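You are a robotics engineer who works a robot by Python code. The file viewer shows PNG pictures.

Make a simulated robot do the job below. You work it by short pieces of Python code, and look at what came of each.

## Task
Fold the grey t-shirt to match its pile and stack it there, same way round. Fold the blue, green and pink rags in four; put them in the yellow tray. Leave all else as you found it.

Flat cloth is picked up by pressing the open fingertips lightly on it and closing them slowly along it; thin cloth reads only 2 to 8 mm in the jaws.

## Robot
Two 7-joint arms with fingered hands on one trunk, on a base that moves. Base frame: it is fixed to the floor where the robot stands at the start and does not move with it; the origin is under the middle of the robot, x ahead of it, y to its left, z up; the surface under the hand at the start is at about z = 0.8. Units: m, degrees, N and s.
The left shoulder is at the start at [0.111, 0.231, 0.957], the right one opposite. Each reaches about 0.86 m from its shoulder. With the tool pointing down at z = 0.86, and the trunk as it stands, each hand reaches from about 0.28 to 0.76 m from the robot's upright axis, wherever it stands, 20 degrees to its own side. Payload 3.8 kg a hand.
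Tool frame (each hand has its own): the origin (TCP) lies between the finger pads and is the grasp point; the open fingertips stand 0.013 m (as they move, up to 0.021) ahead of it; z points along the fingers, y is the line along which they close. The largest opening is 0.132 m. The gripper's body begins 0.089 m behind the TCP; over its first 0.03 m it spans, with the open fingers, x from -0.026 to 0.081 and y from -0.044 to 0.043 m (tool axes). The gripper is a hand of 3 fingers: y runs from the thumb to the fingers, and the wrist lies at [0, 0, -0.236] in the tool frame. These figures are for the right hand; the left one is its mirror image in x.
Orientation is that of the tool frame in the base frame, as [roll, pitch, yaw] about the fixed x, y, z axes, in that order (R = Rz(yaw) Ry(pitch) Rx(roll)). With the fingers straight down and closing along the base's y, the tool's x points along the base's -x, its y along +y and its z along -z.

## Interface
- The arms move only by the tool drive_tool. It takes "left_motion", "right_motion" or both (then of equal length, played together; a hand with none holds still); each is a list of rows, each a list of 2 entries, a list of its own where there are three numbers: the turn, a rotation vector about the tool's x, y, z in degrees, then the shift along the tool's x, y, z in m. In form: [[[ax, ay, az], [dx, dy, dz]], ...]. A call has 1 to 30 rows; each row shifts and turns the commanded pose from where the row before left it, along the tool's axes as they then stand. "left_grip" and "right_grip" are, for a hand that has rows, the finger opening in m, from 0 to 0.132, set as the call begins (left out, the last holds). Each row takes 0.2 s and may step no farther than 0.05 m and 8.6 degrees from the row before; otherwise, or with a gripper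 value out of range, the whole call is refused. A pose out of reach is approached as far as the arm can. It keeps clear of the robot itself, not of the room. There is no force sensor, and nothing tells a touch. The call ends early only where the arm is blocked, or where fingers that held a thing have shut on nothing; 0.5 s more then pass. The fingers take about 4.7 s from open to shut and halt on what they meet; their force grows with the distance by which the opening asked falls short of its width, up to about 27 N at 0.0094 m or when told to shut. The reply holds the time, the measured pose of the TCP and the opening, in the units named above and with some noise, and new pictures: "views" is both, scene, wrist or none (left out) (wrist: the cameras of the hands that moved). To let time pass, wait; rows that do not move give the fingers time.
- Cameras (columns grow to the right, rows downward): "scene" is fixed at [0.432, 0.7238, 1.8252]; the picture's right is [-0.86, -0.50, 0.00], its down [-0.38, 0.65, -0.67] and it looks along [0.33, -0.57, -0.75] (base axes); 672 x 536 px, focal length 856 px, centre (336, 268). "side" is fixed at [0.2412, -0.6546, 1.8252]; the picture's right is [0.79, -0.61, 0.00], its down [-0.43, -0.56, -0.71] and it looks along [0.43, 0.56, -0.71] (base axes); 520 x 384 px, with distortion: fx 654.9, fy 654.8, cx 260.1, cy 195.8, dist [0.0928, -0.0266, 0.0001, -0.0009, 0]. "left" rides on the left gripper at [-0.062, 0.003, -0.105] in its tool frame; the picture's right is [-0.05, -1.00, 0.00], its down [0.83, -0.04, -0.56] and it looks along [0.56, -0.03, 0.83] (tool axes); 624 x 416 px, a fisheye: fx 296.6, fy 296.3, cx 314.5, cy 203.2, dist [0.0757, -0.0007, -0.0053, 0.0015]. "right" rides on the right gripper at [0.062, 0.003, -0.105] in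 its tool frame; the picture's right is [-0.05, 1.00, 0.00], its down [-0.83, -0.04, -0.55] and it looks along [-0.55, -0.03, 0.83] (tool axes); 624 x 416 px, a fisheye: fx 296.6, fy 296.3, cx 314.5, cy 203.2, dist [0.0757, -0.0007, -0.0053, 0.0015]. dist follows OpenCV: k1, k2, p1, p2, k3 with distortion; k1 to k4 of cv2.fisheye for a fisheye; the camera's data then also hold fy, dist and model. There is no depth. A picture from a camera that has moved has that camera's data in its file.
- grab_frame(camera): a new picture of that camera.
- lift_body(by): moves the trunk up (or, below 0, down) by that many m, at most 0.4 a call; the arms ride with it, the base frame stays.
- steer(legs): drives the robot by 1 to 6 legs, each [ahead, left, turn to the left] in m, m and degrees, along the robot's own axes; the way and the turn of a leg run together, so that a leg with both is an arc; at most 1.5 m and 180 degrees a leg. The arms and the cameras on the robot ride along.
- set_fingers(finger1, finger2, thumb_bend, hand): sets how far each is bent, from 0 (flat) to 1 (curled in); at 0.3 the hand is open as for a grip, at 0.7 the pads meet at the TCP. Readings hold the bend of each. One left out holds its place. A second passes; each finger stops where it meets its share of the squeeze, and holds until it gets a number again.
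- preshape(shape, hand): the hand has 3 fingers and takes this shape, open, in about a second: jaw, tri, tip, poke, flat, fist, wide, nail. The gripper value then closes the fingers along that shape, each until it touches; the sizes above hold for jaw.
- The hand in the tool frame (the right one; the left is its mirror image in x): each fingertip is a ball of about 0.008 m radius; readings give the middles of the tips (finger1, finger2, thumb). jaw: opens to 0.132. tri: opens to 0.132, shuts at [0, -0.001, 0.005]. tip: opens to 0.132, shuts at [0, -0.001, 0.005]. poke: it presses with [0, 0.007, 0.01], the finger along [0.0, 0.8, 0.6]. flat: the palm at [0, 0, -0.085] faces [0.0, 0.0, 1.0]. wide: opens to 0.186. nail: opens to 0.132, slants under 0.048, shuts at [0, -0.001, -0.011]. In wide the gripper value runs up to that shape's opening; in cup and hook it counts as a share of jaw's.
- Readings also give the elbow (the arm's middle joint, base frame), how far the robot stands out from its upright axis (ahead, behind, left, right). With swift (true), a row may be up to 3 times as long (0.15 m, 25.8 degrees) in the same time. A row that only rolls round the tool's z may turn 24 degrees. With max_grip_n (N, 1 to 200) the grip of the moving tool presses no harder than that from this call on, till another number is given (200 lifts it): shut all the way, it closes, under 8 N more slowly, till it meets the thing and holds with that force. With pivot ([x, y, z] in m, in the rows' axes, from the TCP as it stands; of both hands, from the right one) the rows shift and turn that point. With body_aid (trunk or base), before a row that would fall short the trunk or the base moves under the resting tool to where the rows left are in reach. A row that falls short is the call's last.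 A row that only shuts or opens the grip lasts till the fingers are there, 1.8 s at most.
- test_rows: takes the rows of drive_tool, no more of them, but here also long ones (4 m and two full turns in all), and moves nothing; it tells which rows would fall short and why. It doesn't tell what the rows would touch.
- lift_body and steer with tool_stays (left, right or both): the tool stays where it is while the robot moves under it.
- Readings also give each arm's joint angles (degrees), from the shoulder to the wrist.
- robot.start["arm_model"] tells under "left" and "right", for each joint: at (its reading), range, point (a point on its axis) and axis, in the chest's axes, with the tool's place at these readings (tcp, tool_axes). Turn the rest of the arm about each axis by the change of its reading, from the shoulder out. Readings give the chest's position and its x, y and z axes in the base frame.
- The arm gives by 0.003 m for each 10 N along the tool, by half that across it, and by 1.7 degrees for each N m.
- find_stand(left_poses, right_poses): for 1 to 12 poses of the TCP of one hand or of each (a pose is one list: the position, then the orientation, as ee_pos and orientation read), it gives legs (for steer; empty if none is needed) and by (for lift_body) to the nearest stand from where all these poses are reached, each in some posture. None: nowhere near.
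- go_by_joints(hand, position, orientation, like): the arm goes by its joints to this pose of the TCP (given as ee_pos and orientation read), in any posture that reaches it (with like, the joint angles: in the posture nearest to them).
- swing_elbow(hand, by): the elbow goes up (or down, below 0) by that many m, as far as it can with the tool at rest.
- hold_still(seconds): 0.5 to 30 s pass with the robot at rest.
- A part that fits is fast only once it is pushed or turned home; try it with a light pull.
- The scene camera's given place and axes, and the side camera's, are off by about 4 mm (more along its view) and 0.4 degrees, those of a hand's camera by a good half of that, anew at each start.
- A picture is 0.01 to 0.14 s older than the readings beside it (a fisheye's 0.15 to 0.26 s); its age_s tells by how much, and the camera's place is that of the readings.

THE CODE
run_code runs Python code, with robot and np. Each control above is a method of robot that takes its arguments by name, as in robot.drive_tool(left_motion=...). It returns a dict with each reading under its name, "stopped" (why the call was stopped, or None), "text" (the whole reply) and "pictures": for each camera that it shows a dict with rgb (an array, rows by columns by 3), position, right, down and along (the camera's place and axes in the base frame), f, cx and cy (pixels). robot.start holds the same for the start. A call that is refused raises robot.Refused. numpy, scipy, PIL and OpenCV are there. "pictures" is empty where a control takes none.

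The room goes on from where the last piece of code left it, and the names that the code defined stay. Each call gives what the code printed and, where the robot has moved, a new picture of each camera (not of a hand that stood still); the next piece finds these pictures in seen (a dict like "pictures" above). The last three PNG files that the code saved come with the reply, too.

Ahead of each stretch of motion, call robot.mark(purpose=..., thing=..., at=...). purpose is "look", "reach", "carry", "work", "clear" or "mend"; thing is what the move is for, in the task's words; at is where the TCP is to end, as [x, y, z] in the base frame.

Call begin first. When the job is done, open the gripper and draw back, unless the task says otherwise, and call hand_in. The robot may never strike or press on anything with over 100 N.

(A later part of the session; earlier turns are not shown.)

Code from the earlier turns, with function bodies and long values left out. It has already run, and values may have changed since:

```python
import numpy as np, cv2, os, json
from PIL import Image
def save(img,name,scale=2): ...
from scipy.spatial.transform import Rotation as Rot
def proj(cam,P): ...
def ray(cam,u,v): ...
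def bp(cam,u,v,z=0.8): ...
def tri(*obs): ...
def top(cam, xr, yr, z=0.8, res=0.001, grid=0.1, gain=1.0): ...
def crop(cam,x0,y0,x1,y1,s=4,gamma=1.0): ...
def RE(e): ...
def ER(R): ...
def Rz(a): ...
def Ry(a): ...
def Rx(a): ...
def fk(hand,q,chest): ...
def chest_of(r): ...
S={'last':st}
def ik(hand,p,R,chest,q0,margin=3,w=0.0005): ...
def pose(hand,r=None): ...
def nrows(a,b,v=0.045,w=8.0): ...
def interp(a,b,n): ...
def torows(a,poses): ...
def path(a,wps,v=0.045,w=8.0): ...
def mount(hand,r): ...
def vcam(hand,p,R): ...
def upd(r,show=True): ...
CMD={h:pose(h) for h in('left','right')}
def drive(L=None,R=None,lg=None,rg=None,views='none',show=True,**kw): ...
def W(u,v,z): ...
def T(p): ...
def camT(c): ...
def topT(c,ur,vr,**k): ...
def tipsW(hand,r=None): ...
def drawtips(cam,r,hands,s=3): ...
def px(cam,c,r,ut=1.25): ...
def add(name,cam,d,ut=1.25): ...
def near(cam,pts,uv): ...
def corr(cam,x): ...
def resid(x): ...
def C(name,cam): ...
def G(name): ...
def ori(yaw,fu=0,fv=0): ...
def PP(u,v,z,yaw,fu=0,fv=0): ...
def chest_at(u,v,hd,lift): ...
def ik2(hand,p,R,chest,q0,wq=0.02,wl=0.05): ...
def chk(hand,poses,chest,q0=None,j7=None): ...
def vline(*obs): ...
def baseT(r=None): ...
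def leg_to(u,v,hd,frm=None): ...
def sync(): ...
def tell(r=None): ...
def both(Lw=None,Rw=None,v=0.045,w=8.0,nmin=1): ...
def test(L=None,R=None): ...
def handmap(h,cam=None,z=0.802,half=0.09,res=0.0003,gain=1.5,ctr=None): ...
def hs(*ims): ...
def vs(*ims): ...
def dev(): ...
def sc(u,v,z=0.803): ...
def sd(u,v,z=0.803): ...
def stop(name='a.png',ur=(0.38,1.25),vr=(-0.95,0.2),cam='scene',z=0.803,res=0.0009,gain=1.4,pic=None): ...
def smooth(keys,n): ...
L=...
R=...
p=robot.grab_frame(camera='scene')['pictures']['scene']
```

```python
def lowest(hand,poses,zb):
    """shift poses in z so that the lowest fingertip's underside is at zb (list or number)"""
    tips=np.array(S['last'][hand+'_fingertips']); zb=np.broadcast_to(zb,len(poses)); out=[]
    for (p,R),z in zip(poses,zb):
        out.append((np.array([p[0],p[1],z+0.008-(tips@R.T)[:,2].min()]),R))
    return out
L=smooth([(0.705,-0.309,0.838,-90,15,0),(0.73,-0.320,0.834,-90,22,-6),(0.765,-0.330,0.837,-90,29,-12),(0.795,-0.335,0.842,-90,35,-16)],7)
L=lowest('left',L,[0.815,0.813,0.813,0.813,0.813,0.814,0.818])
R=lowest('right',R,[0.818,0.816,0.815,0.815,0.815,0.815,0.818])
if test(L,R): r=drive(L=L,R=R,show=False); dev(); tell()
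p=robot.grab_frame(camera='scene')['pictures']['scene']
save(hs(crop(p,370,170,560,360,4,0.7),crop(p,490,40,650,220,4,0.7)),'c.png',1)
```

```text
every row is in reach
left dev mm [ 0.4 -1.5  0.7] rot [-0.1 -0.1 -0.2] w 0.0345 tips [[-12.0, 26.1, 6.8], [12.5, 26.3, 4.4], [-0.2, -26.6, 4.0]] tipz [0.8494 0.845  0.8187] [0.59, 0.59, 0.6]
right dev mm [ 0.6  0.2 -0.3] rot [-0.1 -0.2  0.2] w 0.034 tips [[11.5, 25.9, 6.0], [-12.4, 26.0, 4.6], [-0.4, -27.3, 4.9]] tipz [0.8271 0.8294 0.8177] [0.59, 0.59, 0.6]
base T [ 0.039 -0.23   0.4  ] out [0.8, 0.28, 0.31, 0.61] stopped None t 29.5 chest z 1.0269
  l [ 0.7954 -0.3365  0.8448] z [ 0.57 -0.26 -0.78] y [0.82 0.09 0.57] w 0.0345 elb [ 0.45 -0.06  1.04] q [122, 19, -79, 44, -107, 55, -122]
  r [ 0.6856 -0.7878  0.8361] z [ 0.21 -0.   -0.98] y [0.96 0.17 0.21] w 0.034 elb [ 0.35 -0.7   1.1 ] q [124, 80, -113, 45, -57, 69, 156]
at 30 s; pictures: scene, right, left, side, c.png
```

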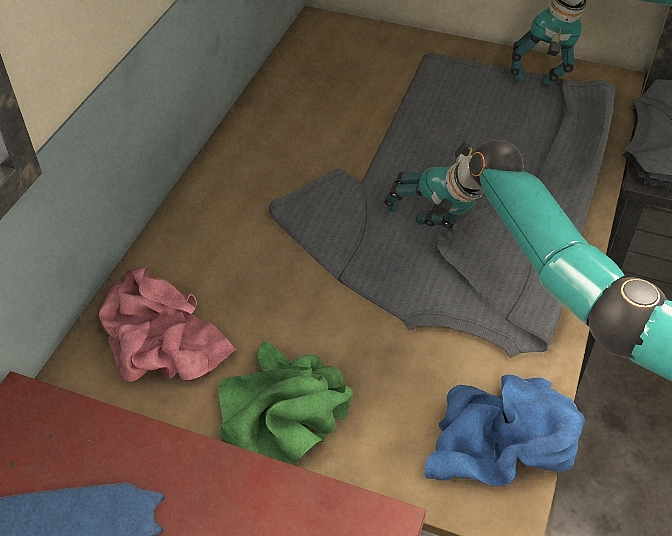

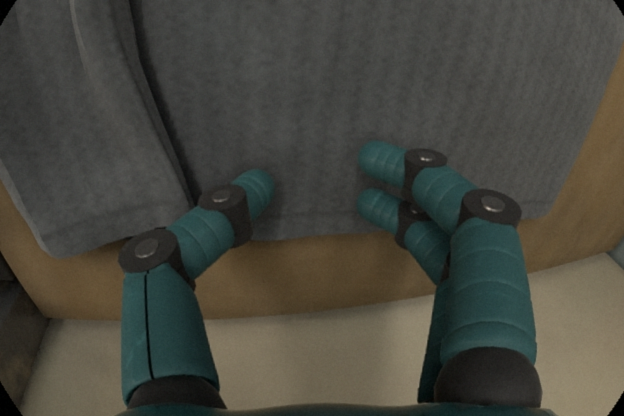

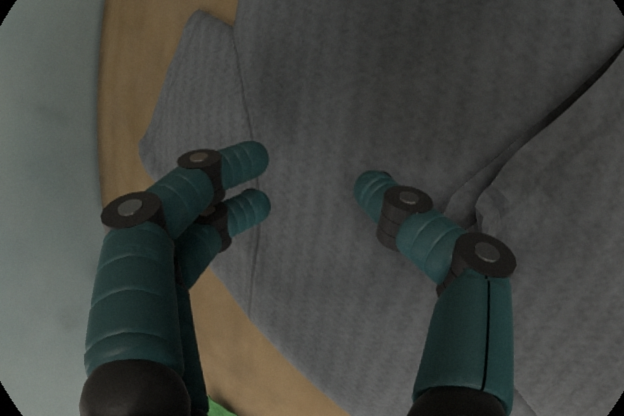

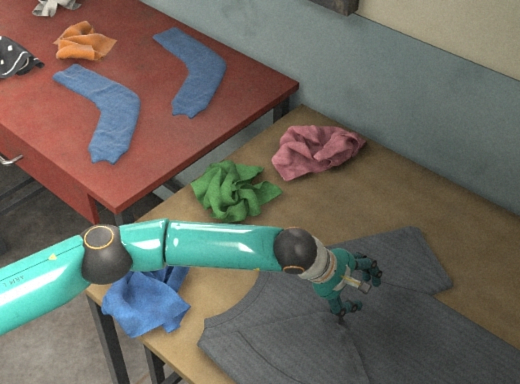

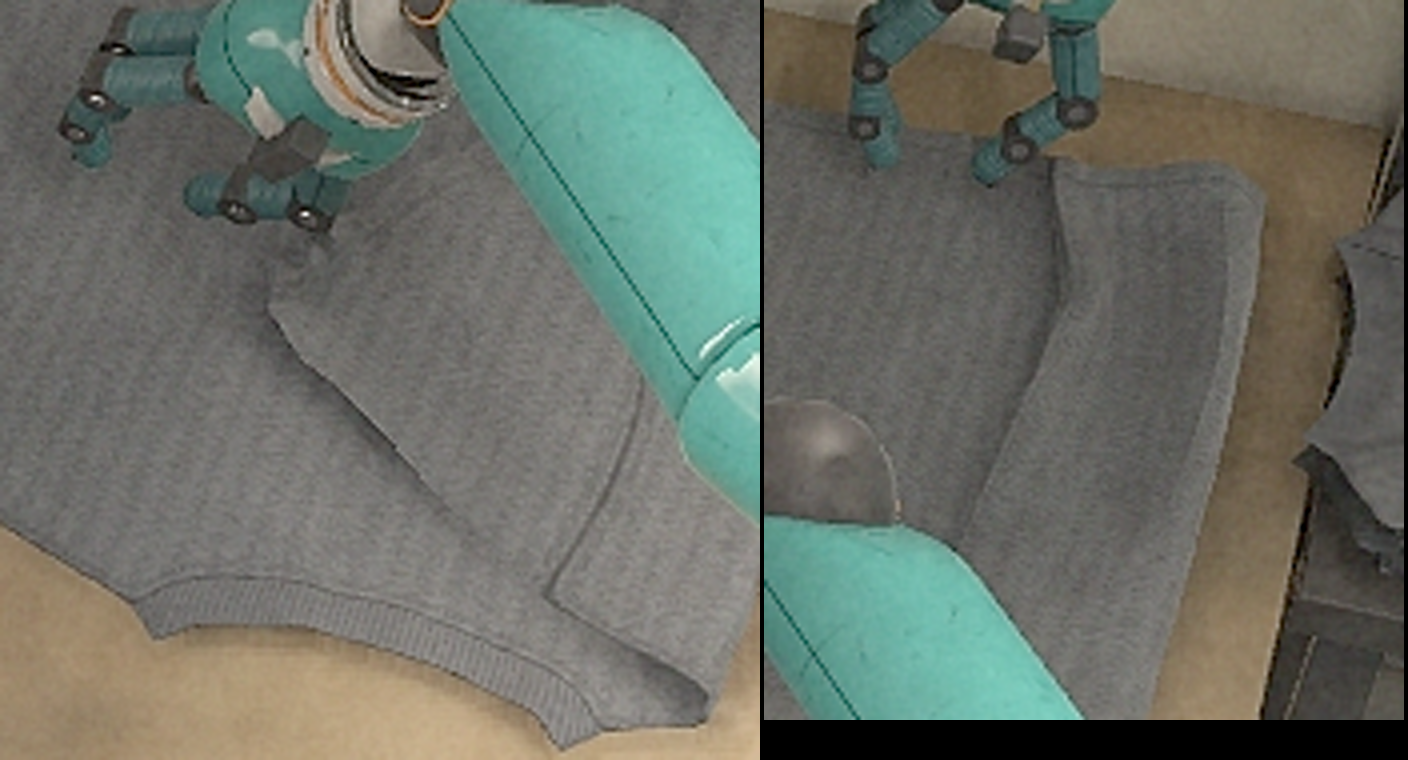

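```python
import glob
fs=sorted(glob.glob('pics/*left.json')); 
def load(f):
    j=json.load(open(f)); c={k:(np.array(v) if isinstance(v,list) else v) for k,v in j.items()}; c['rgb']=np.array(Image.open(f[:-5]+'.png').convert('RGB')); return c
for f in fs:
    j=json.load(open(f)); print(f,T(j['position']).round(3) if 'position' in j else j)
```

```text
pics/000_left.json [0.542 0.124 1.047]
pics/001_left.json [0.542 0.124 1.047]
pics/005_left.json [0.542 0.124 1.047]
pics/007_left.json [0.542 0.124 1.246]
pics/011_left.json [0.542 0.124 1.246]
pics/013_left.json [0.541 0.125 1.247]
pics/016_left.json [ 0.55  -0.01   1.138]
pics/019_left.json [ 0.495 -0.346  0.971]
pics/021_left.json [ 0.498 -0.344  0.919]
pics/024_left.json [ 0.498 -0.344  0.918]
pics/026_left.json [ 0.463 -0.349  0.971]
pics/030_left.json [ 0.359 -0.363  1.021]
pics/034_left.json [ 0.68  -0.372  0.94 ]
pics/037_left.json [ 0.681 -0.372  0.941]
pics/040_left.json [ 0.681 -0.372  0.941]
pics/044_left.json [ 0.733 -0.369  0.945]
at 30 s; pictures: none, as the robot has not moved
```

```python
a=C('left',load('pics/016_left.json')); b=C('left',load('pics/030_left.json')); c=C('left',load('pics/019_left.json'))
B=np.array([0.039,-0.23,0])
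print('left knee',T(tri((a,349,185),(b,410,145),(c,473,152))[0])-B)
print('right knee',T(tri((a,421,184),(b,425,52),(c,498,58))[0])-B)
print('left toe',T(tri((a,339,132),(b,376,101),(c,417,104))[0])-B)
for uv in[(483,270),(487,215),(500,165),(530,115),(497,320)]:
    w=T(ray(b,*uv)); p=T(b['position'])-B
    print(uv,[ (p+w*t).round(2).tolist() for t in(0.2,0.25,0.3,0.35,0.4)])
save(hs(crop(a,250,100,520,400,2.5),crop(b,350,0,624,416,2)),'a.png',1)
for u,v,hd in[(0.29,-0.31,-14),(0.30,-0.30,-12)]:
    ch=chest_at(u,v,hd,0.085); print(u,v,hd)
    chk('left',[PP(1.012,-0.313,0.812,-90,0),PP(1.012,-0.313,0.812,-90,5,-8),PP(0.80,-0.313,0.97,-90,0),PP(0.60,-0.313,0.835,-90,0),PP(0.52,-0.313,0.835,-90,0)],ch,j7=-90)
    chk('right',[PP(0.885,-0.815,0.815,-80,0),PP(0.885,-0.815,0.815,-80,3,-8),PP(0.72,-0.815,0.835,-70,0),PP(0.64,-0.815,0.835,-70,0)],ch,j7=150)
```

```text
left knee [0.09613955 0.10020601 0.41732714]
right knee [ 0.11163968 -0.1042134   0.43102947]
left toe [0.1016267  0.10283359 0.01649872]
(483, 270) [[0.21, -0.01, 0.91], [0.18, 0.02, 0.88], [0.15, 0.05, 0.85], [0.12, 0.08, 0.82], [0.1, 0.11, 0.79]]
(487, 215) [[0.21, -0.04, 0.88], [0.18, -0.01, 0.85], [0.15, 0.01, 0.82], [0.12, 0.03, 0.78], [0.09, 0.06, 0.75]]
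(500, 165) [[0.2, -0.07, 0.87], [0.17, -0.05, 0.83], [0.14, -0.04, 0.8], [0.11, -0.02, 0.76], [0.08, -0.0, 0.72]]
(530, 115) [[0.19, -0.1, 0.87], [0.16, -0.09, 0.83], [0.13, -0.09, 0.8], [0.09, -0.08, 0.76], [0.06, -0.07, 0.72]]
(497, 320) [[0.2, 0.0, 0.93], [0.17, 0.04, 0.91], [0.14, 0.07, 0.89], [0.11, 0.11, 0.87], [0.09, 0.14, 0.84]]
0.29 -0.31 -14
  l [ 1.012 -0.313  0.812] [ 119.   36.  -88.   32.  -77.   87. -144.] err 0.000 0.0 elbow [ 0.75 -0.16  1.05] wrist [ 1.01 -0.31  1.05] 
  l [ 1.012 -0.313  0.812] [ 117.   47.  -84.   53.  -79.   77. -136.] err 0.000 0.0 elbow [ 0.76 -0.09  1.06] wrist [ 0.99 -0.28  1.05] 
  l [ 0.8   -0.313  0.97 ] [ 139.   63.  -86.   98.  -65.   93. -101.] err 0.000 0.0 elbow [ 0.72 -0.03  1.18] wrist [ 0.8  -0.31  1.21] 
  l [ 0.6   -0.313  0.835] [129.  56. -83. 141. -79.  78. -55.] err 0.000 0.0 elbow [ 0.74 -0.06  1.13] wrist [ 0.6  -0.31  1.07] 
  l [ 0.52  -0.313  0.835] [100.  28. -52. 143. -81. 114. -31.] err 0.010 3.4 elbow [ 0.74 -0.17  0.95] wrist [ 0.53 -0.34  1.07] <<<
  r [ 0.885 -0.815  0.815] [117.  48. -95.  26. -71.  87. 158.] err 0.000 0.0 elbow [ 0.6  -0.73  1.06] wrist [ 0.88 -0.81  1.05] 
  r [ 0.885 -0.815  0.815] [ 122.   55. -106.   46.  -72.   77.  171.] err 0.000 0.0 elbow [ 0.58 -0.75  1.09] wrist [ 0.87 -0.78  1.05] 
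  r [ 0.72  -0.815  0.835] [ 138.   86. -119.   92.  -69.   73.  171.] err 0.000 0.0 elbow [ 0.43 -0.84  1.15] wrist [ 0.72 -0.82  1.07] 
  r [ 0.64  -0.815  0.835] [ 163.   97. -146.  106.  -70.   71.  171.] err 0.002 1.5 elbow [ 0.36 -0.86  1.16] wrist [ 0.64 -0.82  1.07] <<<
0.3 -0.3 -12
  l [ 1.012 -0.313  0.812] [ 120.   31.  -88.   30.  -77.   88. -144.] err 0.000 0.0 elbow [ 0.75 -0.16  1.05] wrist [ 1.01 -0.31  1.05] 
  l [ 1.012 -0.313  0.812] [ 118.   43.  -84.   52.  -79.   77. -135.] err 0.000 0.0 elbow [ 0.76 -0.09  1.06] wrist [ 0.99 -0.28  1.05] 
  l [ 0.8   -0.313  0.97 ] [ 140.   59.  -86.   97.  -64.   92. -100.] err 0.000 0.0 elbow [ 0.72 -0.03  1.18] wrist [ 0.8  -0.31  1.21] 
  l [ 0.6   -0.313  0.835] [130.  51. -83. 138. -79.  77. -54.] err 0.000 0.0 elbow [ 0.75 -0.06  1.13] wrist [ 0.6  -0.31  1.07] 
  l [ 0.52  -0.313  0.835] [101.  24. -53. 143. -83. 114. -29.] err 0.005 1.6 elbow [ 0.74 -0.16  0.95] wrist [ 0.52 -0.32  1.07] <<<
  r [ 0.885 -0.815  0.815] [118.  57. -98.  38. -68.  84. 162.] err 0.000 0.0 elbow [ 0.59 -0.75  1.07] wrist [ 0.88 -0.81  1.05] 
  r [ 0.885 -0.815  0.815] [ 128.   60. -119.   53.  -63.   71.  171.] err 0.000 0.0 elbow [ 0.58 -0.75  1.11] wrist [ 0.87 -0.78  1.05] 
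  r [ 0.72  -0.815  0.835] [ 135.   93. -115.   94.  -72.   76.  171.] err 0.000 0.0 elbow [ 0.43 -0.84  1.14] wrist [ 0.72 -0.82  1.07] 
  r [ 0.64  -0.815  0.835] [ 166.  105. -146.  108.  -76.   76.  171.] err 0.003 1.5 elbow [ 0.35 -0.86  1.14] wrist [ 0.64 -0.82  1.07] <<<
at 30 s; pictures: a.png
```

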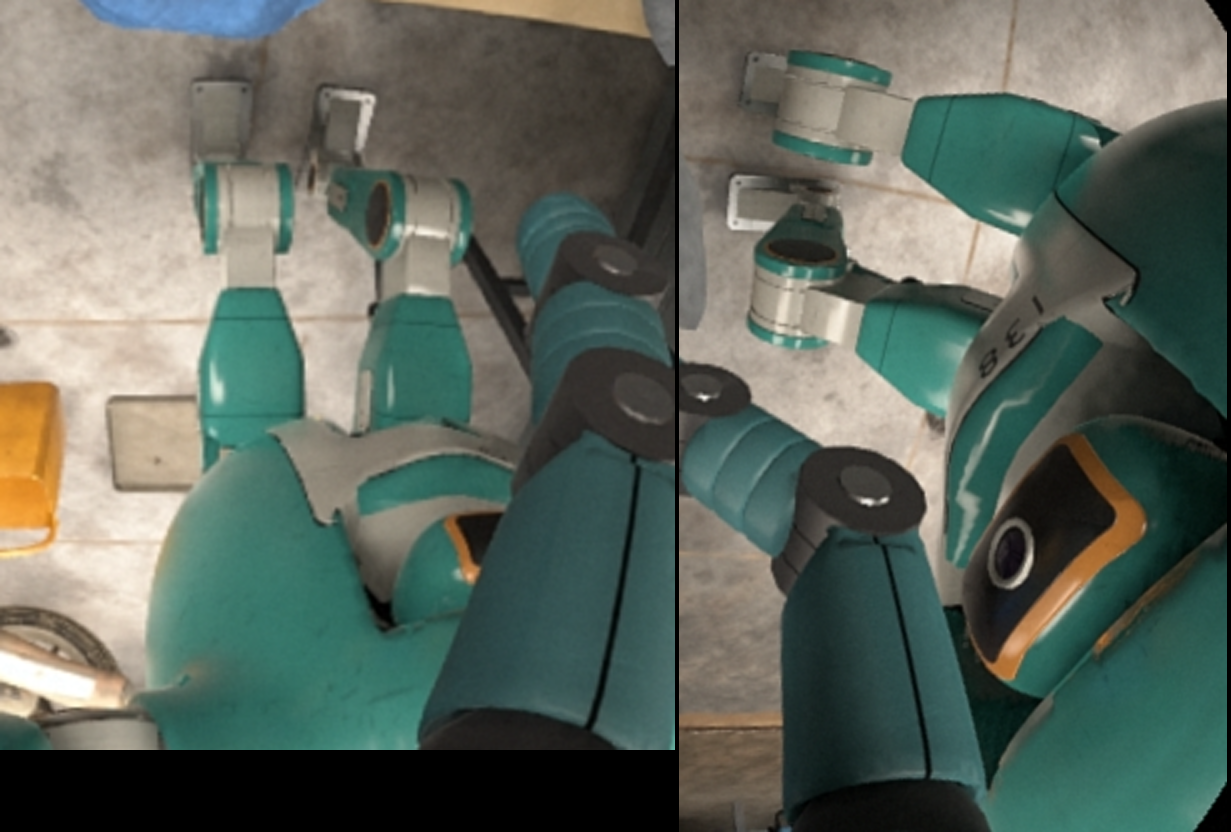

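```python
def carry_pose(ps,frm,to):
    """world pose that, with the base at frm, becomes ps once the base is at to"""
    Rr=Rz(frm[2]-to[2]); return (W(frm[0],frm[1],0)+Rr@(ps[0]-W(to[0],to[1],0)),Rr@ps[1])
TIPS={'left':np.array([[-12.3,28.1,5.1],[11.6,28.2,4.7],[0.1,-28.4,3.7]])/1000,'right':np.array([[12.1,27.9,5.1],[-12,28.2,5.3],[-0.1,-29,3.4]])/1000}
def level(hand,yaw,tilt,tips=None):
    """tool down at T-yaw, turned by tilt about its closing axis; rolled so the lower finger and the thumb are level"""
    tips=TIPS[hand] if tips is None else tips
    R=ori(yaw)@Ry(tilt); ax=ori(yaw)[:,0]
    for _ in range(3):
        z=(tips@R.T)[:,2]; d=z[:2].min()-z[2]
        R=Rot.from_rotvec(ax*d/(tips[0,1]-tips[2,1])).as_matrix()@R
    return R
for h,y,t in[('left',-34,-10),('right',-35,-10)]:
    R=level(h,y,t); print(T(R[:,2]).round(2),(TIPS[h]@R.T)[:,2].round(4))
NB=(0.28,-0.25,-12)
GL=(W(1.003,-0.312,0.87),level('left',-34,-12)); GR=(W(0.886,-0.815,0.87),level('right',-35,-11))
ch=chest_at(*NB,0.085)
chk('left',[GL,(GL[0]-[0,0,0.057],GL[1]),PP(0.80,-0.313,0.97,-34,5),PP(0.60,-0.313,0.835,-34,0,-10),PP(0.53,-0.313,0.835,-34,0,-15)],ch,j7=-90)
chk('right',[GR,(GR[0]-[0,0,0.057],GR[1]),PP(0.72,-0.815,0.835,-35,0,-10),PP(0.64,-0.815,0.835,-35,0,-10)],ch,j7=130)
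b=baseT()
gl=carry_pose(GL,b,NB); gr=carry_pose(GR,b,NB); print(T(gl[0]),T(gr[0]))
up=lambda ps,dz:(ps[0]+np.array([0,0,dz]),ps[1])
m=both([up(CMD['left'],0.025),gl],[up(CMD['right'],0.025),gr]); ok=test(**m)
```

```text
[ 0.17 -0.05 -0.98] [-0.0014 -0.0052 -0.0052]
[ 0.18 -0.05 -0.98] [-0.0053 -0.0013 -0.0053]
  l [ 1.003 -0.312  0.87 ] [126.  35. -87.  44. -82.  80. -76.] err 0.000 0.0 elbow [ 0.73 -0.09  1.09] wrist [ 0.95 -0.3   1.1 ] 
  l [ 1.003 -0.312  0.813] [121.  35. -87.  46. -85.  75. -74.] err 0.000 0.0 elbow [ 0.74 -0.09  1.06] wrist [ 0.95 -0.3   1.04] 
  l [ 0.8   -0.313  0.97 ] [141.  50. -87.  90. -69.  91. -43.] err 0.000 0.0 elbow [ 0.71 -0.02  1.18] wrist [ 0.78 -0.31  1.21] 
  l [ 0.6   -0.313  0.835] [126.  51. -81. 134. -86.  72.  -0.] err 0.000 0.0 elbow [ 0.73 -0.01  1.11] wrist [ 0.6  -0.27  1.07] 
  l [ 0.53  -0.313  0.835] [  91.   25.  -46.  143. -100.  114.   13.] err 0.004 1.2 elbow [ 0.71 -0.08  0.9 ] wrist [ 0.53 -0.26  1.06] <<<
  r [ 0.886 -0.815  0.87 ] [118.  63. -86.  39. -79.  81. 115.] err 0.000 0.0 elbow [ 0.55 -0.72  1.08] wrist [ 0.84 -0.8   1.1 ] 
  r [ 0.886 -0.815  0.813] [112.  63. -86.  42. -79.  75. 116.] err 0.000 0.0 elbow [ 0.55 -0.73  1.06] wrist [ 0.84 -0.8   1.04] 
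  r [ 0.72  -0.815  0.835] [115.  90. -90.  89. -86.  84. 136.] err 0.000 0.0 elbow [ 0.42 -0.8   1.1 ] wrist [ 0.72 -0.77  1.07] 
  r [ 0.64  -0.815  0.835] [110. 104. -85. 106. -87.  83. 139.] err 0.000 0.0 elbow [ 0.35 -0.81  1.11] wrist [ 0.64 -0.77  1.07] 
[ 0.75893797 -0.1348353   0.87      ] [ 0.75267918 -0.65122549  0.87      ]
every row is in reach
at 30 s; pictures: scene, side
```

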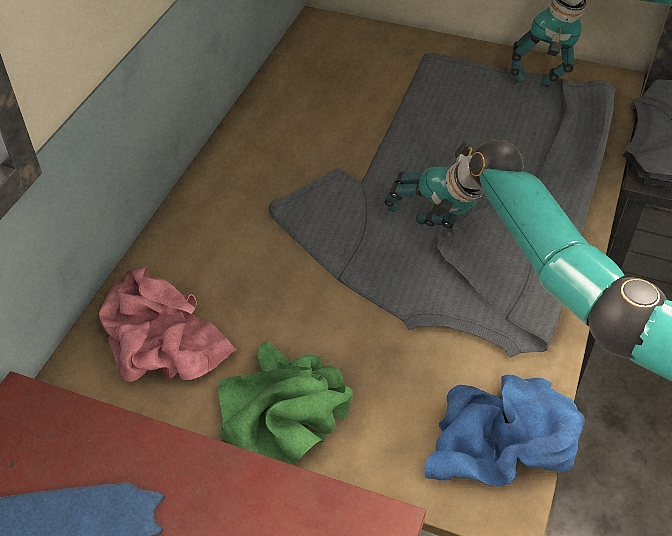

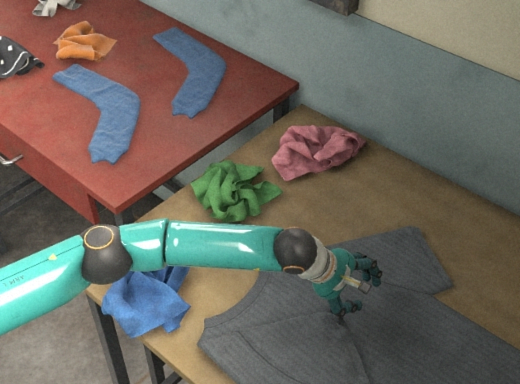

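```python
robot.mark(purpose='reach',thing='grey t-shirt (far sleeve and hem corner)',at=W(1.003,-0.312,0.813).round(3).tolist())
r=drive(**m,lg=0.04,rg=0.04,show=False); tell()
A1=G('scene'); 
r=upd(robot.steer(legs=[leg_to(*NB)]),False); tell(); sync(); print(r['text'][:200])
save(topT(A1,(0.38,1.25),(-0.95,0.2),z=0.803,res=0.0009,gain=1.4,grid=0.05),'a.png',1)
pl=robot.grab_frame(camera='left')['pictures']['left']; pr=robot.grab_frame(camera='right')['pictures']['right']
save(hs(handmap('left',pl,gain=2),handmap('right',pr,gain=2)),'b.png',1)
```

```text
base T [ 0.039 -0.23   0.4  ] out [0.78, 0.28, 0.32, 0.5] stopped None t 32.2 chest z 1.0275
  l [ 0.7589 -0.1355  0.8692] z [ 0.21 -0.03 -0.98] y [0.37 0.93 0.05] w 0.0387 elb [0.46 0.03 1.07] q [123, 36, -74, 47, -94, 85, -74]
  r [ 0.7535 -0.651   0.8695] z [ 0.21 -0.01 -0.98] y [0.38 0.92 0.07] w 0.0375 elb [ 0.41 -0.63  1.11] q [129, 65, -110, 42, -62, 74, 114]
base T [  0.278  -0.247 -12.2  ] out [0.78, 0.28, 0.32, 0.5] stopped None t 34.3 chest z 1.0276
  l [ 1.0007 -0.3143  0.8691] z [ 0.2  -0.07 -0.98] y [0.56 0.83 0.05] w 0.0387 elb [ 0.74 -0.09  1.07] q [123, 36, -74, 47, -94, 85, -74]
  r [ 0.8834 -0.816   0.8689] z [ 0.2  -0.06 -0.98] y [0.57 0.82 0.07] w 0.0375 elb [ 0.55 -0.72  1.11] q [129, 65, -110, 43, -62, 74, 114]
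clock: 34.3
left_ee_pos: [1.0393, -0.1412, 0.8691]
left_orientation: [176.8, 11.9, 154.8]
left_gripper_width: 0.0387
left_shape: jaw
left_bend: [0.58, 0.58, 0.58]
left_fingertips: [[-0.0121, 0.0269, 0
at 34 s; pictures: scene, right, left, side, a.png, b.png
```

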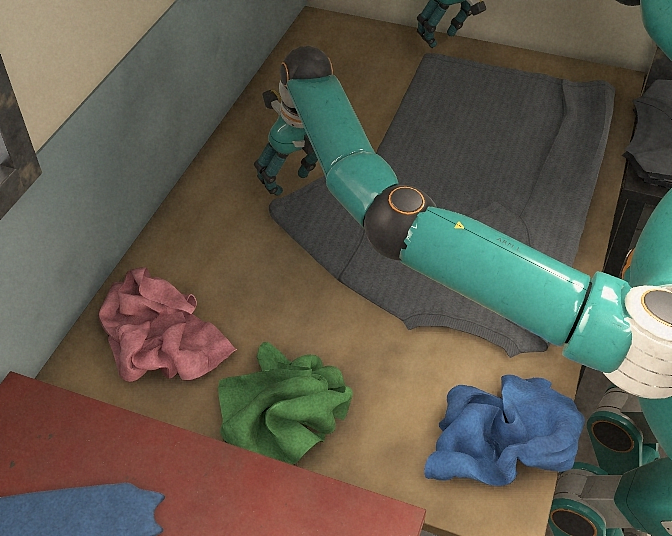

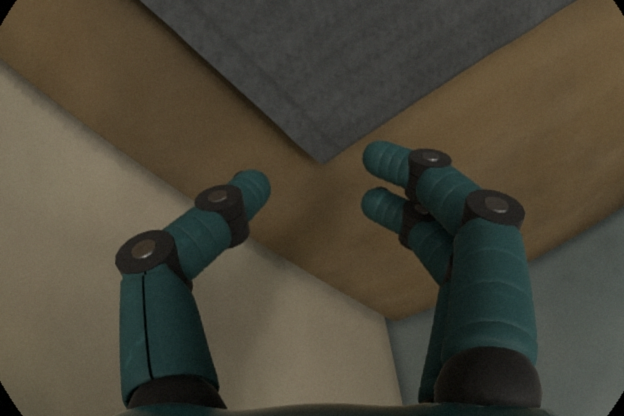

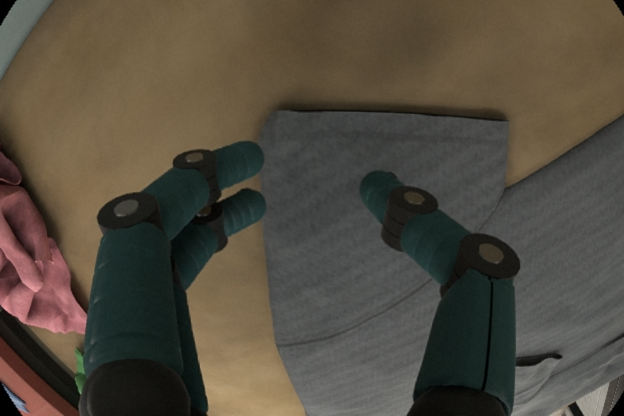

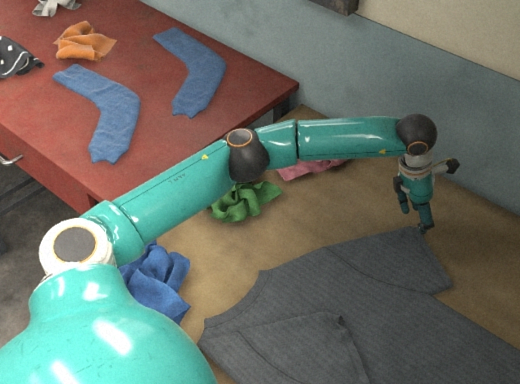

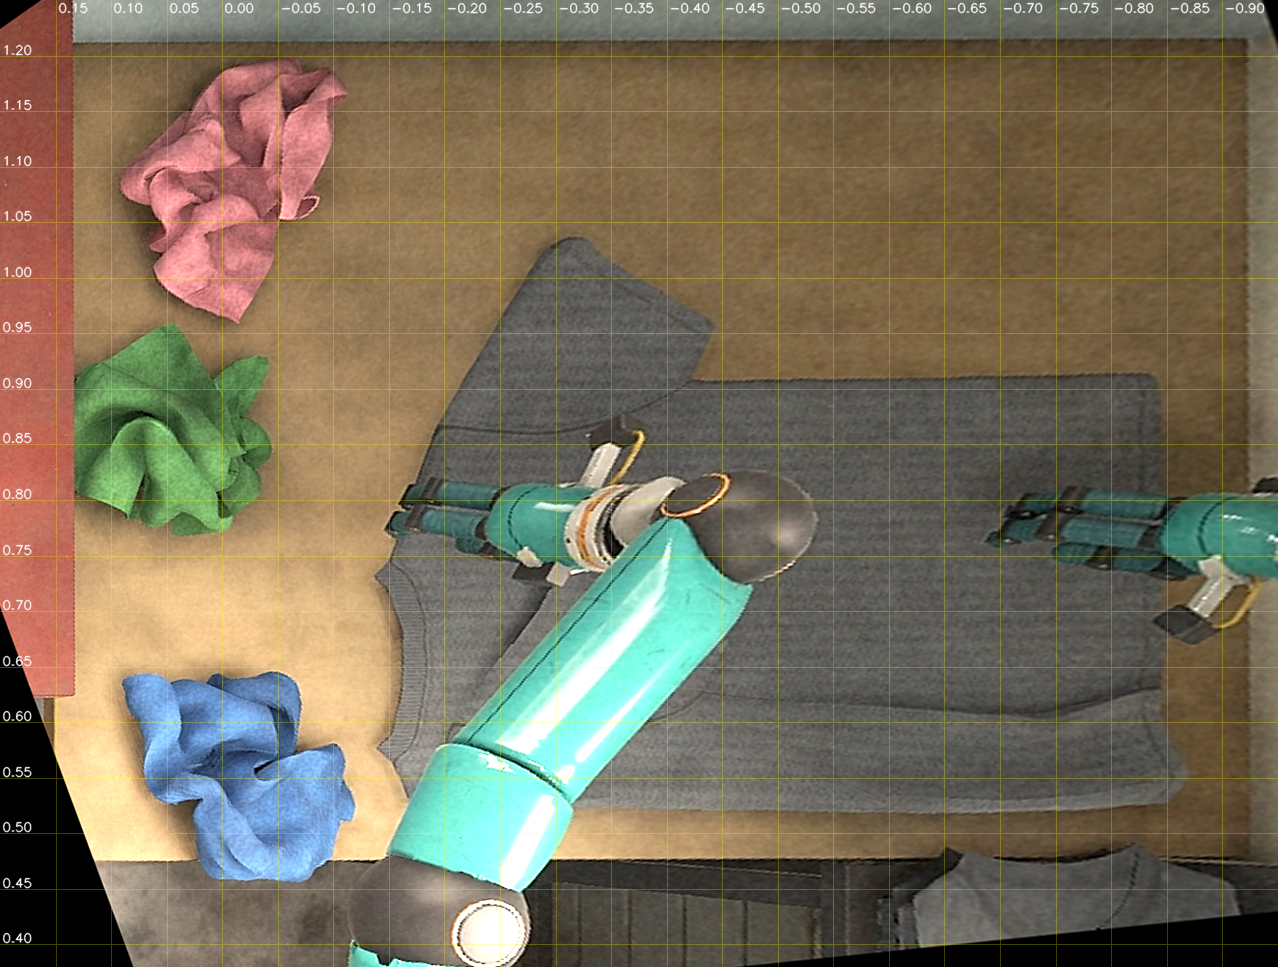

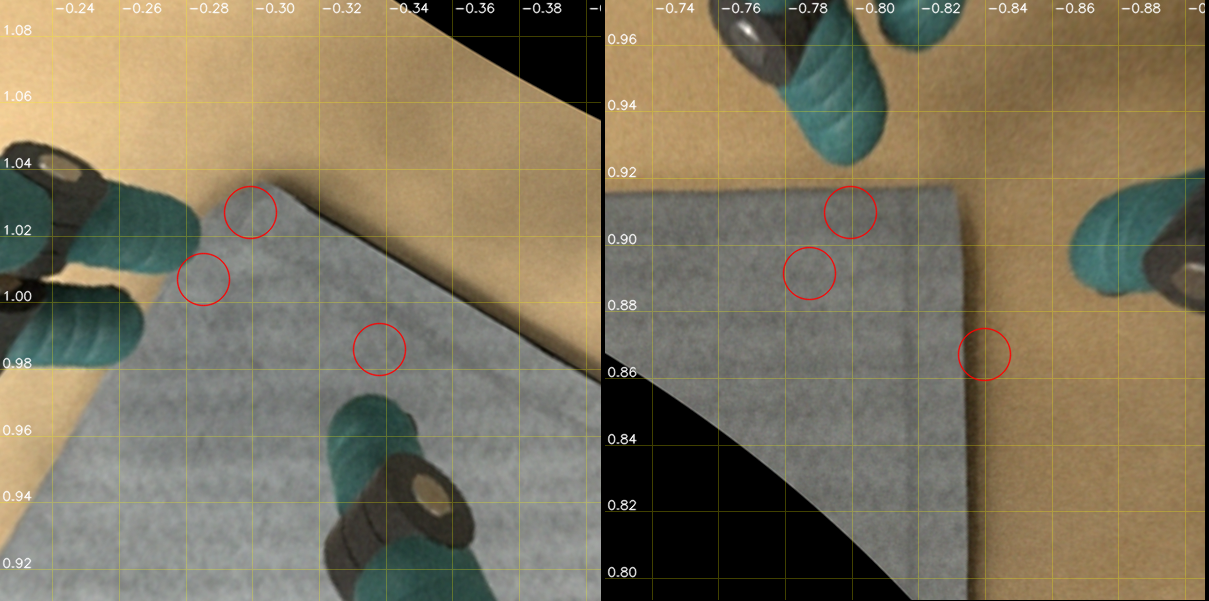

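```python
def at_tip(hand,u,v,R,zb):
    return lowest(hand,[(W(u,v,0),R)],zb)[0]
def descend(tg,zb,first=None):
    """tg: hand->(u,v,R); zb: hand->commanded underside of the lowest tip"""
    seq={}
    for h,(u,v,R) in tg.items():
        e=at_tip(h,u,v,R,zb[h]); a=CMD[h]
        seq[h]=[up(e,0.022),up(e,0.009),up(e,0.003),e]
    n=max(nrows(CMD[h],seq[h][0],0.035) for h in seq)
    for h in seq: seq[h]=interp(CMD[h],seq[h][0],n)+seq[h][1:]
    return drive(L=seq.get('left'),R=seq.get('right'),show=False)
def give(h): return (pose(h)[0]-CMD[h][0])[2]
def trim(hands,want=0.0026,lo=0.0017,hi=0.004,maxit=3):
    for _ in range(maxit):
        seq={}
        for h in hands:
            g=give(h)
            if g<lo: seq[h]=[up(CMD[h],-0.003 if g<0.001 else -0.002)]
            elif g>hi: seq[h]=[up(CMD[h],g-want)]
        print('give',{h:round(give(h)*1000,1) for h in hands})
        if not seq: return True
        drive(L=seq.get('left'),R=seq.get('right'),show=False)
    print('give',{h:round(give(h)*1000,1) for h in hands})
    return all(lo<=give(h)<=hi for h in hands)
descend({'left':(1.003,-0.306,GL[1]),'right':(0.889,-0.811,GR[1])},{'left':0.796,'right':0.801}); dev()
ok=trim(['left','right']); dev()
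```

```text
left dev mm [-0.3  0.7  1.9] rot [ 0.1 -0.1 -0.1] w 0.0387 tips [[-12.1, 26.9, 7.0], [12.5, 27.1, 4.8], [-0.2, -28.3, 4.1]] tipz [0.8009 0.7979 0.798 ] [0.58, 0.58, 0.58]
right dev mm [-0.5 -0.1  3.7] rot [ 0.1 -0.1  0. ] w 0.0387 tips [[11.3, 27.5, 5.9], [-11.3, 28.1, 5.3], [0.1, -30.0, 4.5]] tipz [0.8047 0.8097 0.8043] [0.58, 0.58, 0.58]
give {'left': np.float64(1.9), 'right': np.float64(3.7)}
left dev mm [-0.3  0.7  1.9] rot [ 0.1 -0.1 -0.1] w 0.0387 tips [[-12.1, 26.9, 7.0], [12.5, 27.1, 4.8], [-0.2, -28.3, 4.1]] tipz [0.8009 0.7979 0.798 ] [0.58, 0.58, 0.58]
right dev mm [-0.5 -0.1  3.7] rot [ 0.1 -0.1  0. ] w 0.0387 tips [[11.3, 27.5, 5.9], [-11.3, 28.1, 5.3], [0.1, -30.0, 4.5]] tipz [0.8047 0.8097 0.8043] [0.58, 0.58, 0.58]
at 36 s; pictures: scene, right, left, side
```

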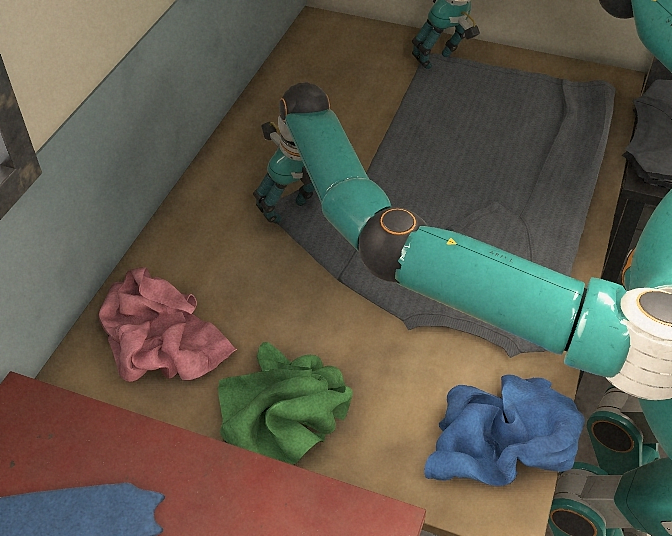

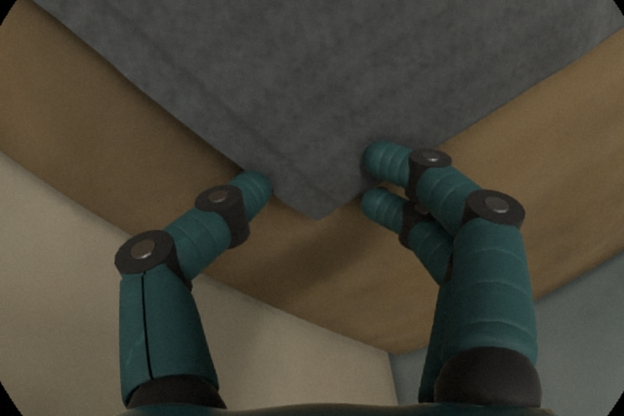

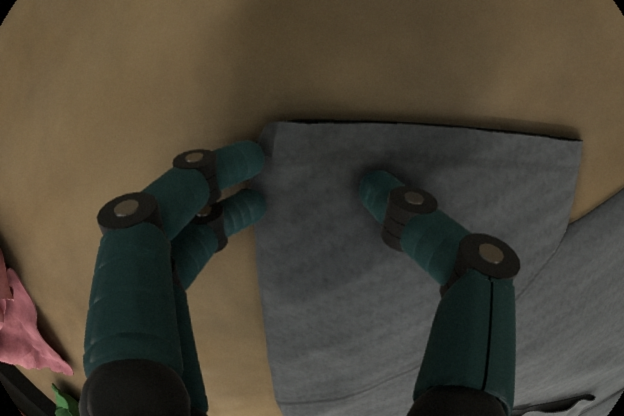

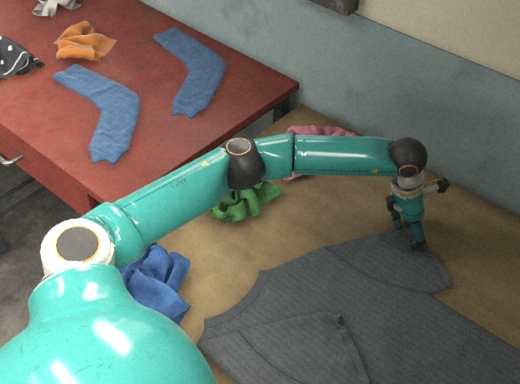

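```python
def slide(h,d,n):
    p,R=CMD[h]; y=R[:,1].copy(); y[2]=0; y/=np.linalg.norm(y)
    return [(p+y*d*k/n,R) for k in range(1,n+1)]
r=drive(L=slide('left',-0.012,7)+[slide('left',-0.012,1)[0]]*3,R=[CMD['right']]*10,lg=0.0,rg=0.0,show=False); dev(); print(r['stopped'])
robot.mark(purpose='work',thing='grey t-shirt (fold the far side in)',at=W(0.60,-0.31,0.84).round(3).tolist())
def mv(ps,du=0,dv=0,dz=0): return (ps[0]+W(du,dv,dz),ps[1])
m=both([mv(CMD['left'],-0.002,0,0.02),mv(CMD['left'],-0.012,0,0.05)],[mv(CMD['right'],-0.002,0,0.02),mv(CMD['right'],-0.016,0,0.045)],v=0.02)
r=drive(**m,show=False); dev(); tell()
```

```text
left dev mm [-0.2  0.3  2.1] rot [-0.  -0.1 -0. ] w 0.0 tips [[-12.4, 0.8, 4.9], [11.2, 3.6, 5.5], [1.3, -8.6, 4.7]] tipz [0.8017 0.7963 0.7984] [0.73, 0.71, 0.7]
right dev mm [0.4 1.2 2.8] rot [-0.4  0.1  0.1] w 0.0 tips [[11.3, 6.0, 4.1], [-12.6, -1.7, 4.3], [0.4, 0.0, 1.9]] tipz [0.8042 0.8079 0.808 ] [0.71, 0.74, 0.71]
None
left dev mm [-0.5  0.1  0.9] rot [ 0.1 -0.1 -0.1] w 0.0 tips [[-11.9, 0.2, 5.0], [11.2, 3.6, 5.5], [-0.2, -6.9, 4.3]] tipz [0.8502 0.8451 0.848 ] [0.73, 0.71, 0.7]
right dev mm [-0.2 -0.1  0. ] rot [-0.1  0.1  0. ] w 0.0 tips [[12.6, 0.8, 2.1], [-12.6, -1.7, 4.3], [0.3, 2.2, 1.0]] tipz [0.8477 0.8501 0.8512] [0.74, 0.74, 0.7]
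base T [  0.278  -0.247 -12.2  ] out [0.76, 0.28, 0.34, 0.5] stopped None t 39.6 chest z 1.0274
  l [ 0.9837 -0.3159  0.8606] z [ 0.21 -0.07 -0.98] y [0.56 0.83 0.06] w 0.0 elb [ 0.74 -0.07  1.06] q [122, 39, -74, 55, -94, 85, -68]
  r [ 0.8728 -0.8111  0.8601] z [ 0.2  -0.05 -0.98] y [0.57 0.82 0.07] w 0.0 elb [ 0.54 -0.73  1.11] q [129, 68, -110, 50, -64, 72, 117]
at 40 s; pictures: scene, right, left, side
```

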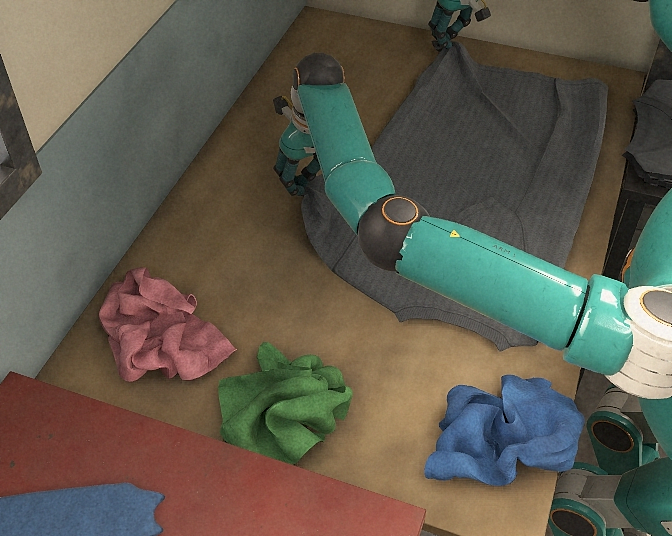

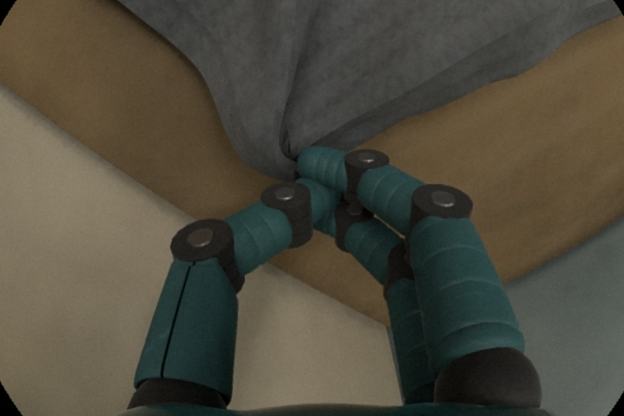

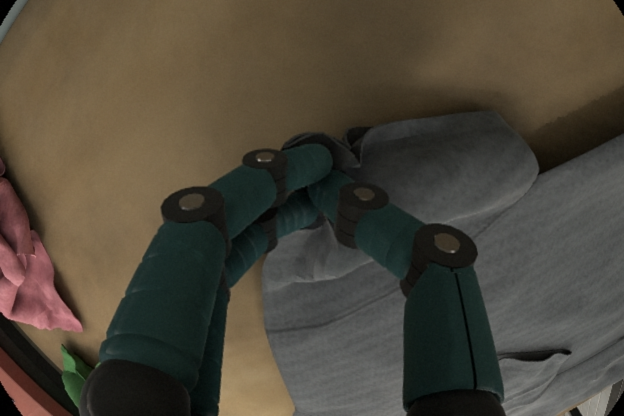

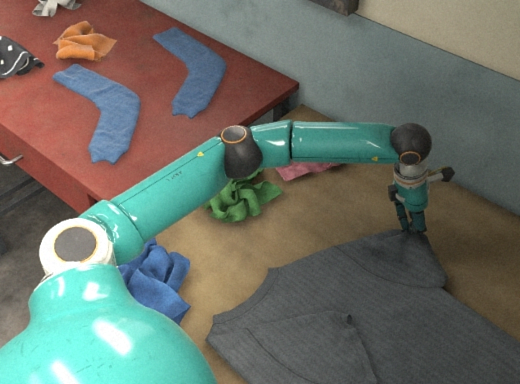

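```python
save(vs(stop(None,ur=(0.45,1.1),vr=(-0.95,0.0),res=0.0009),stop(None,ur=(0.45,1.1),vr=(-0.95,0.0),res=0.0009,cam='side')),'a.png',1)
save(hs(crop(seen['left'],220,90,420,290,3.5,0.55),crop(seen['right'],220,90,420,290,3.5,0.5)),'b.png',1)
```

```text
at 40 s; pictures: a.png, b.png
```

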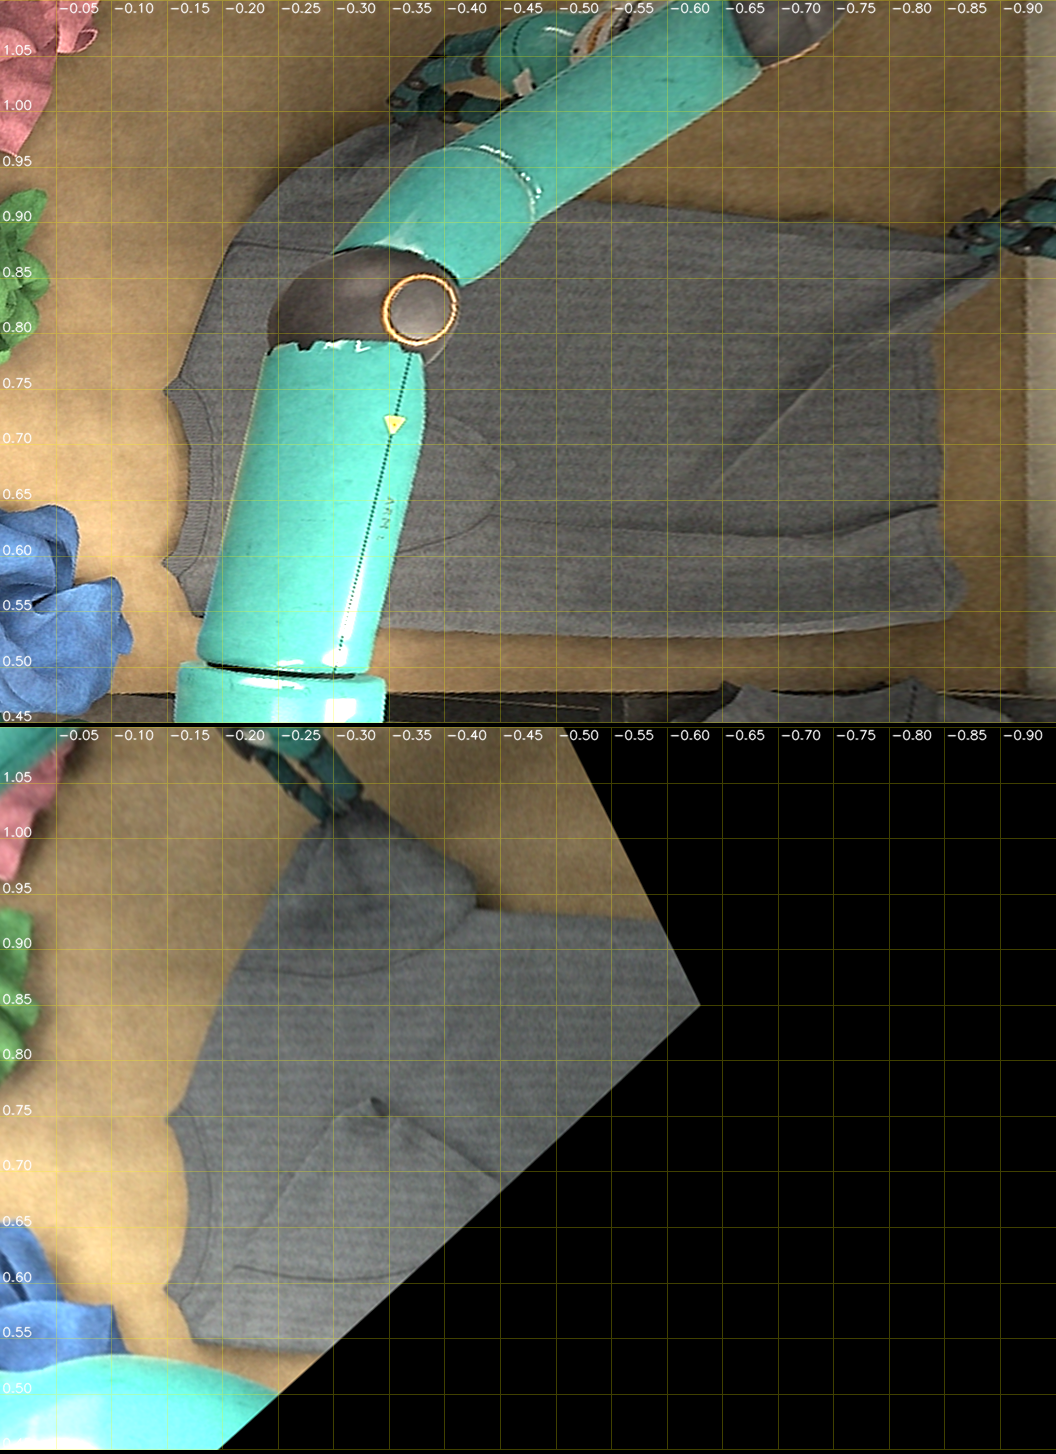

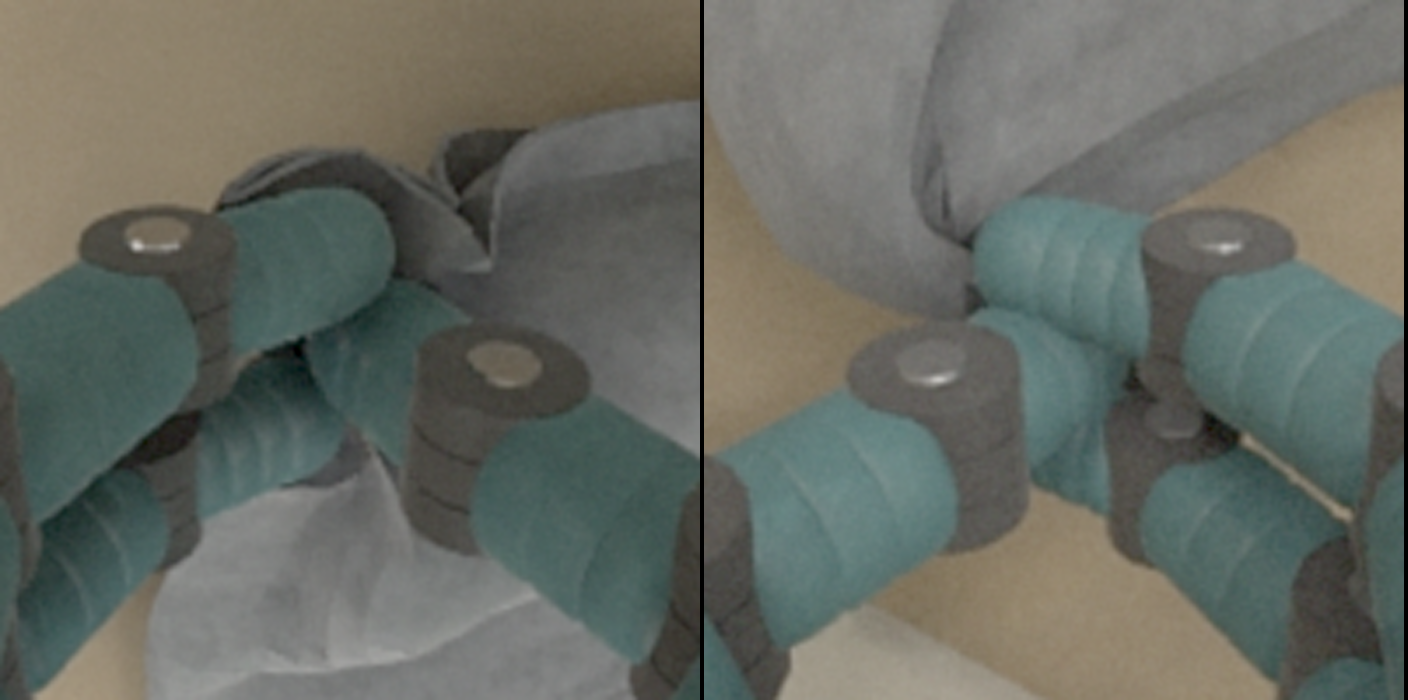

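```python
def smooth2(a,b,mids,n,ease=None):
    """positions through mids (T frame), orientation slerp a->b"""
    from scipy.interpolate import PchipInterpolator
    K=np.array([T(a[0])]+[list(m) for m in mids]+[T(b[0])],float); f=PchipInterpolator(np.linspace(0,1,len(K)),K)
    Rs=interp(a,b,n)
    return [(W(*f((k+1)/n)),Rs[k][1]) for k in range(n)]
L=smooth2(CMD['left'],PP(0.612,-0.312,0.842,-40,-6,-8),[(0.93,-0.314,0.935),(0.85,-0.313,0.975),(0.76,-0.312,0.97),(0.675,-0.312,0.92)],20)
R=smooth2(CMD['right'],PP(0.718,-0.812,0.834,-35,-12,-8),[(0.845,-0.811,0.88),(0.81,-0.811,0.89),(0.772,-0.812,0.884),(0.74,-0.812,0.862)],20)
chk('right',R[4::5],chest_of(S['last']),S['last']['right_joint angles'])
if test(L,R): r=drive(L=L,R=R,show=False); dev(); tell()
save(vs(stop(None,ur=(0.45,1.0),vr=(-0.95,0.0),res=0.0009),stop(None,ur=(0.45,1.0),vr=(-0.95,0.0),res=0.0009,cam='side')),'a.png',1)
```

```text
r [ 0.837 -0.811  0.883] [128.  72. -99.  55. -74.  83. 121.] err 0.000 0.0 elbow [ 0.52 -0.74  1.11] wrist [ 0.81 -0.79  1.12] 
  r [ 0.791 -0.812  0.888] [128.  78. -97.  64. -77.  89. 125.] err 0.000 0.0 elbow [ 0.49 -0.76  1.12] wrist [ 0.79 -0.79  1.12] 
  r [ 0.747 -0.812  0.868] [127.  82. -99.  72. -78.  92. 128.] err 0.000 0.0 elbow [ 0.47 -0.77  1.12] wrist [ 0.77 -0.78  1.1 ] 
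  r [ 0.718 -0.812  0.834] [ 125.   83. -101.   76.  -79.   92.  130.] err 0.000 0.0 elbow [ 0.47 -0.78  1.11] wrist [ 0.77 -0.78  1.06] 
every row is in reach
left dev mm [-0.4 -0.2  0.3] rot [-0.1  0.2  0. ] w 0.0 tips [[-11.9, 0.2, 5.0], [11.2, 3.6, 5.5], [-0.2, -6.9, 4.3]] tipz [0.8294 0.8282 0.8313] [0.73, 0.71, 0.7]
right dev mm [0.5 0.1 0.8] rot [ 0.  0. -0.] w 0.0 tips [[12.6, 0.8, 2.1], [-12.6, -1.7, 4.3], [0.3, 2.2, 1.0]] tipz [0.8257 0.8219 0.8253] [0.73, 0.74, 0.7]
base T [  0.278  -0.247 -12.2  ] out [0.64, 0.28, 0.4, 0.54] stopped None t 45.0 chest z 1.0287
  l [ 0.6116 -0.3122  0.8423] z [-0.11 -0.14 -0.99] y [ 0.63  0.75 -0.17] w 0.0 elb [ 0.74 -0.    1.05] q [116, 50, -68, 128, -81, 84, -13]
  r [ 0.7185 -0.8119  0.8348] z [-0.21 -0.14 -0.97] y [ 0.55  0.8  -0.23] w 0.0 elb [ 0.48 -0.76  1.13] q [136, 80, -119, 76, -72, 86, 129]
at 45 s; pictures: scene, right, left, side, a.png
```

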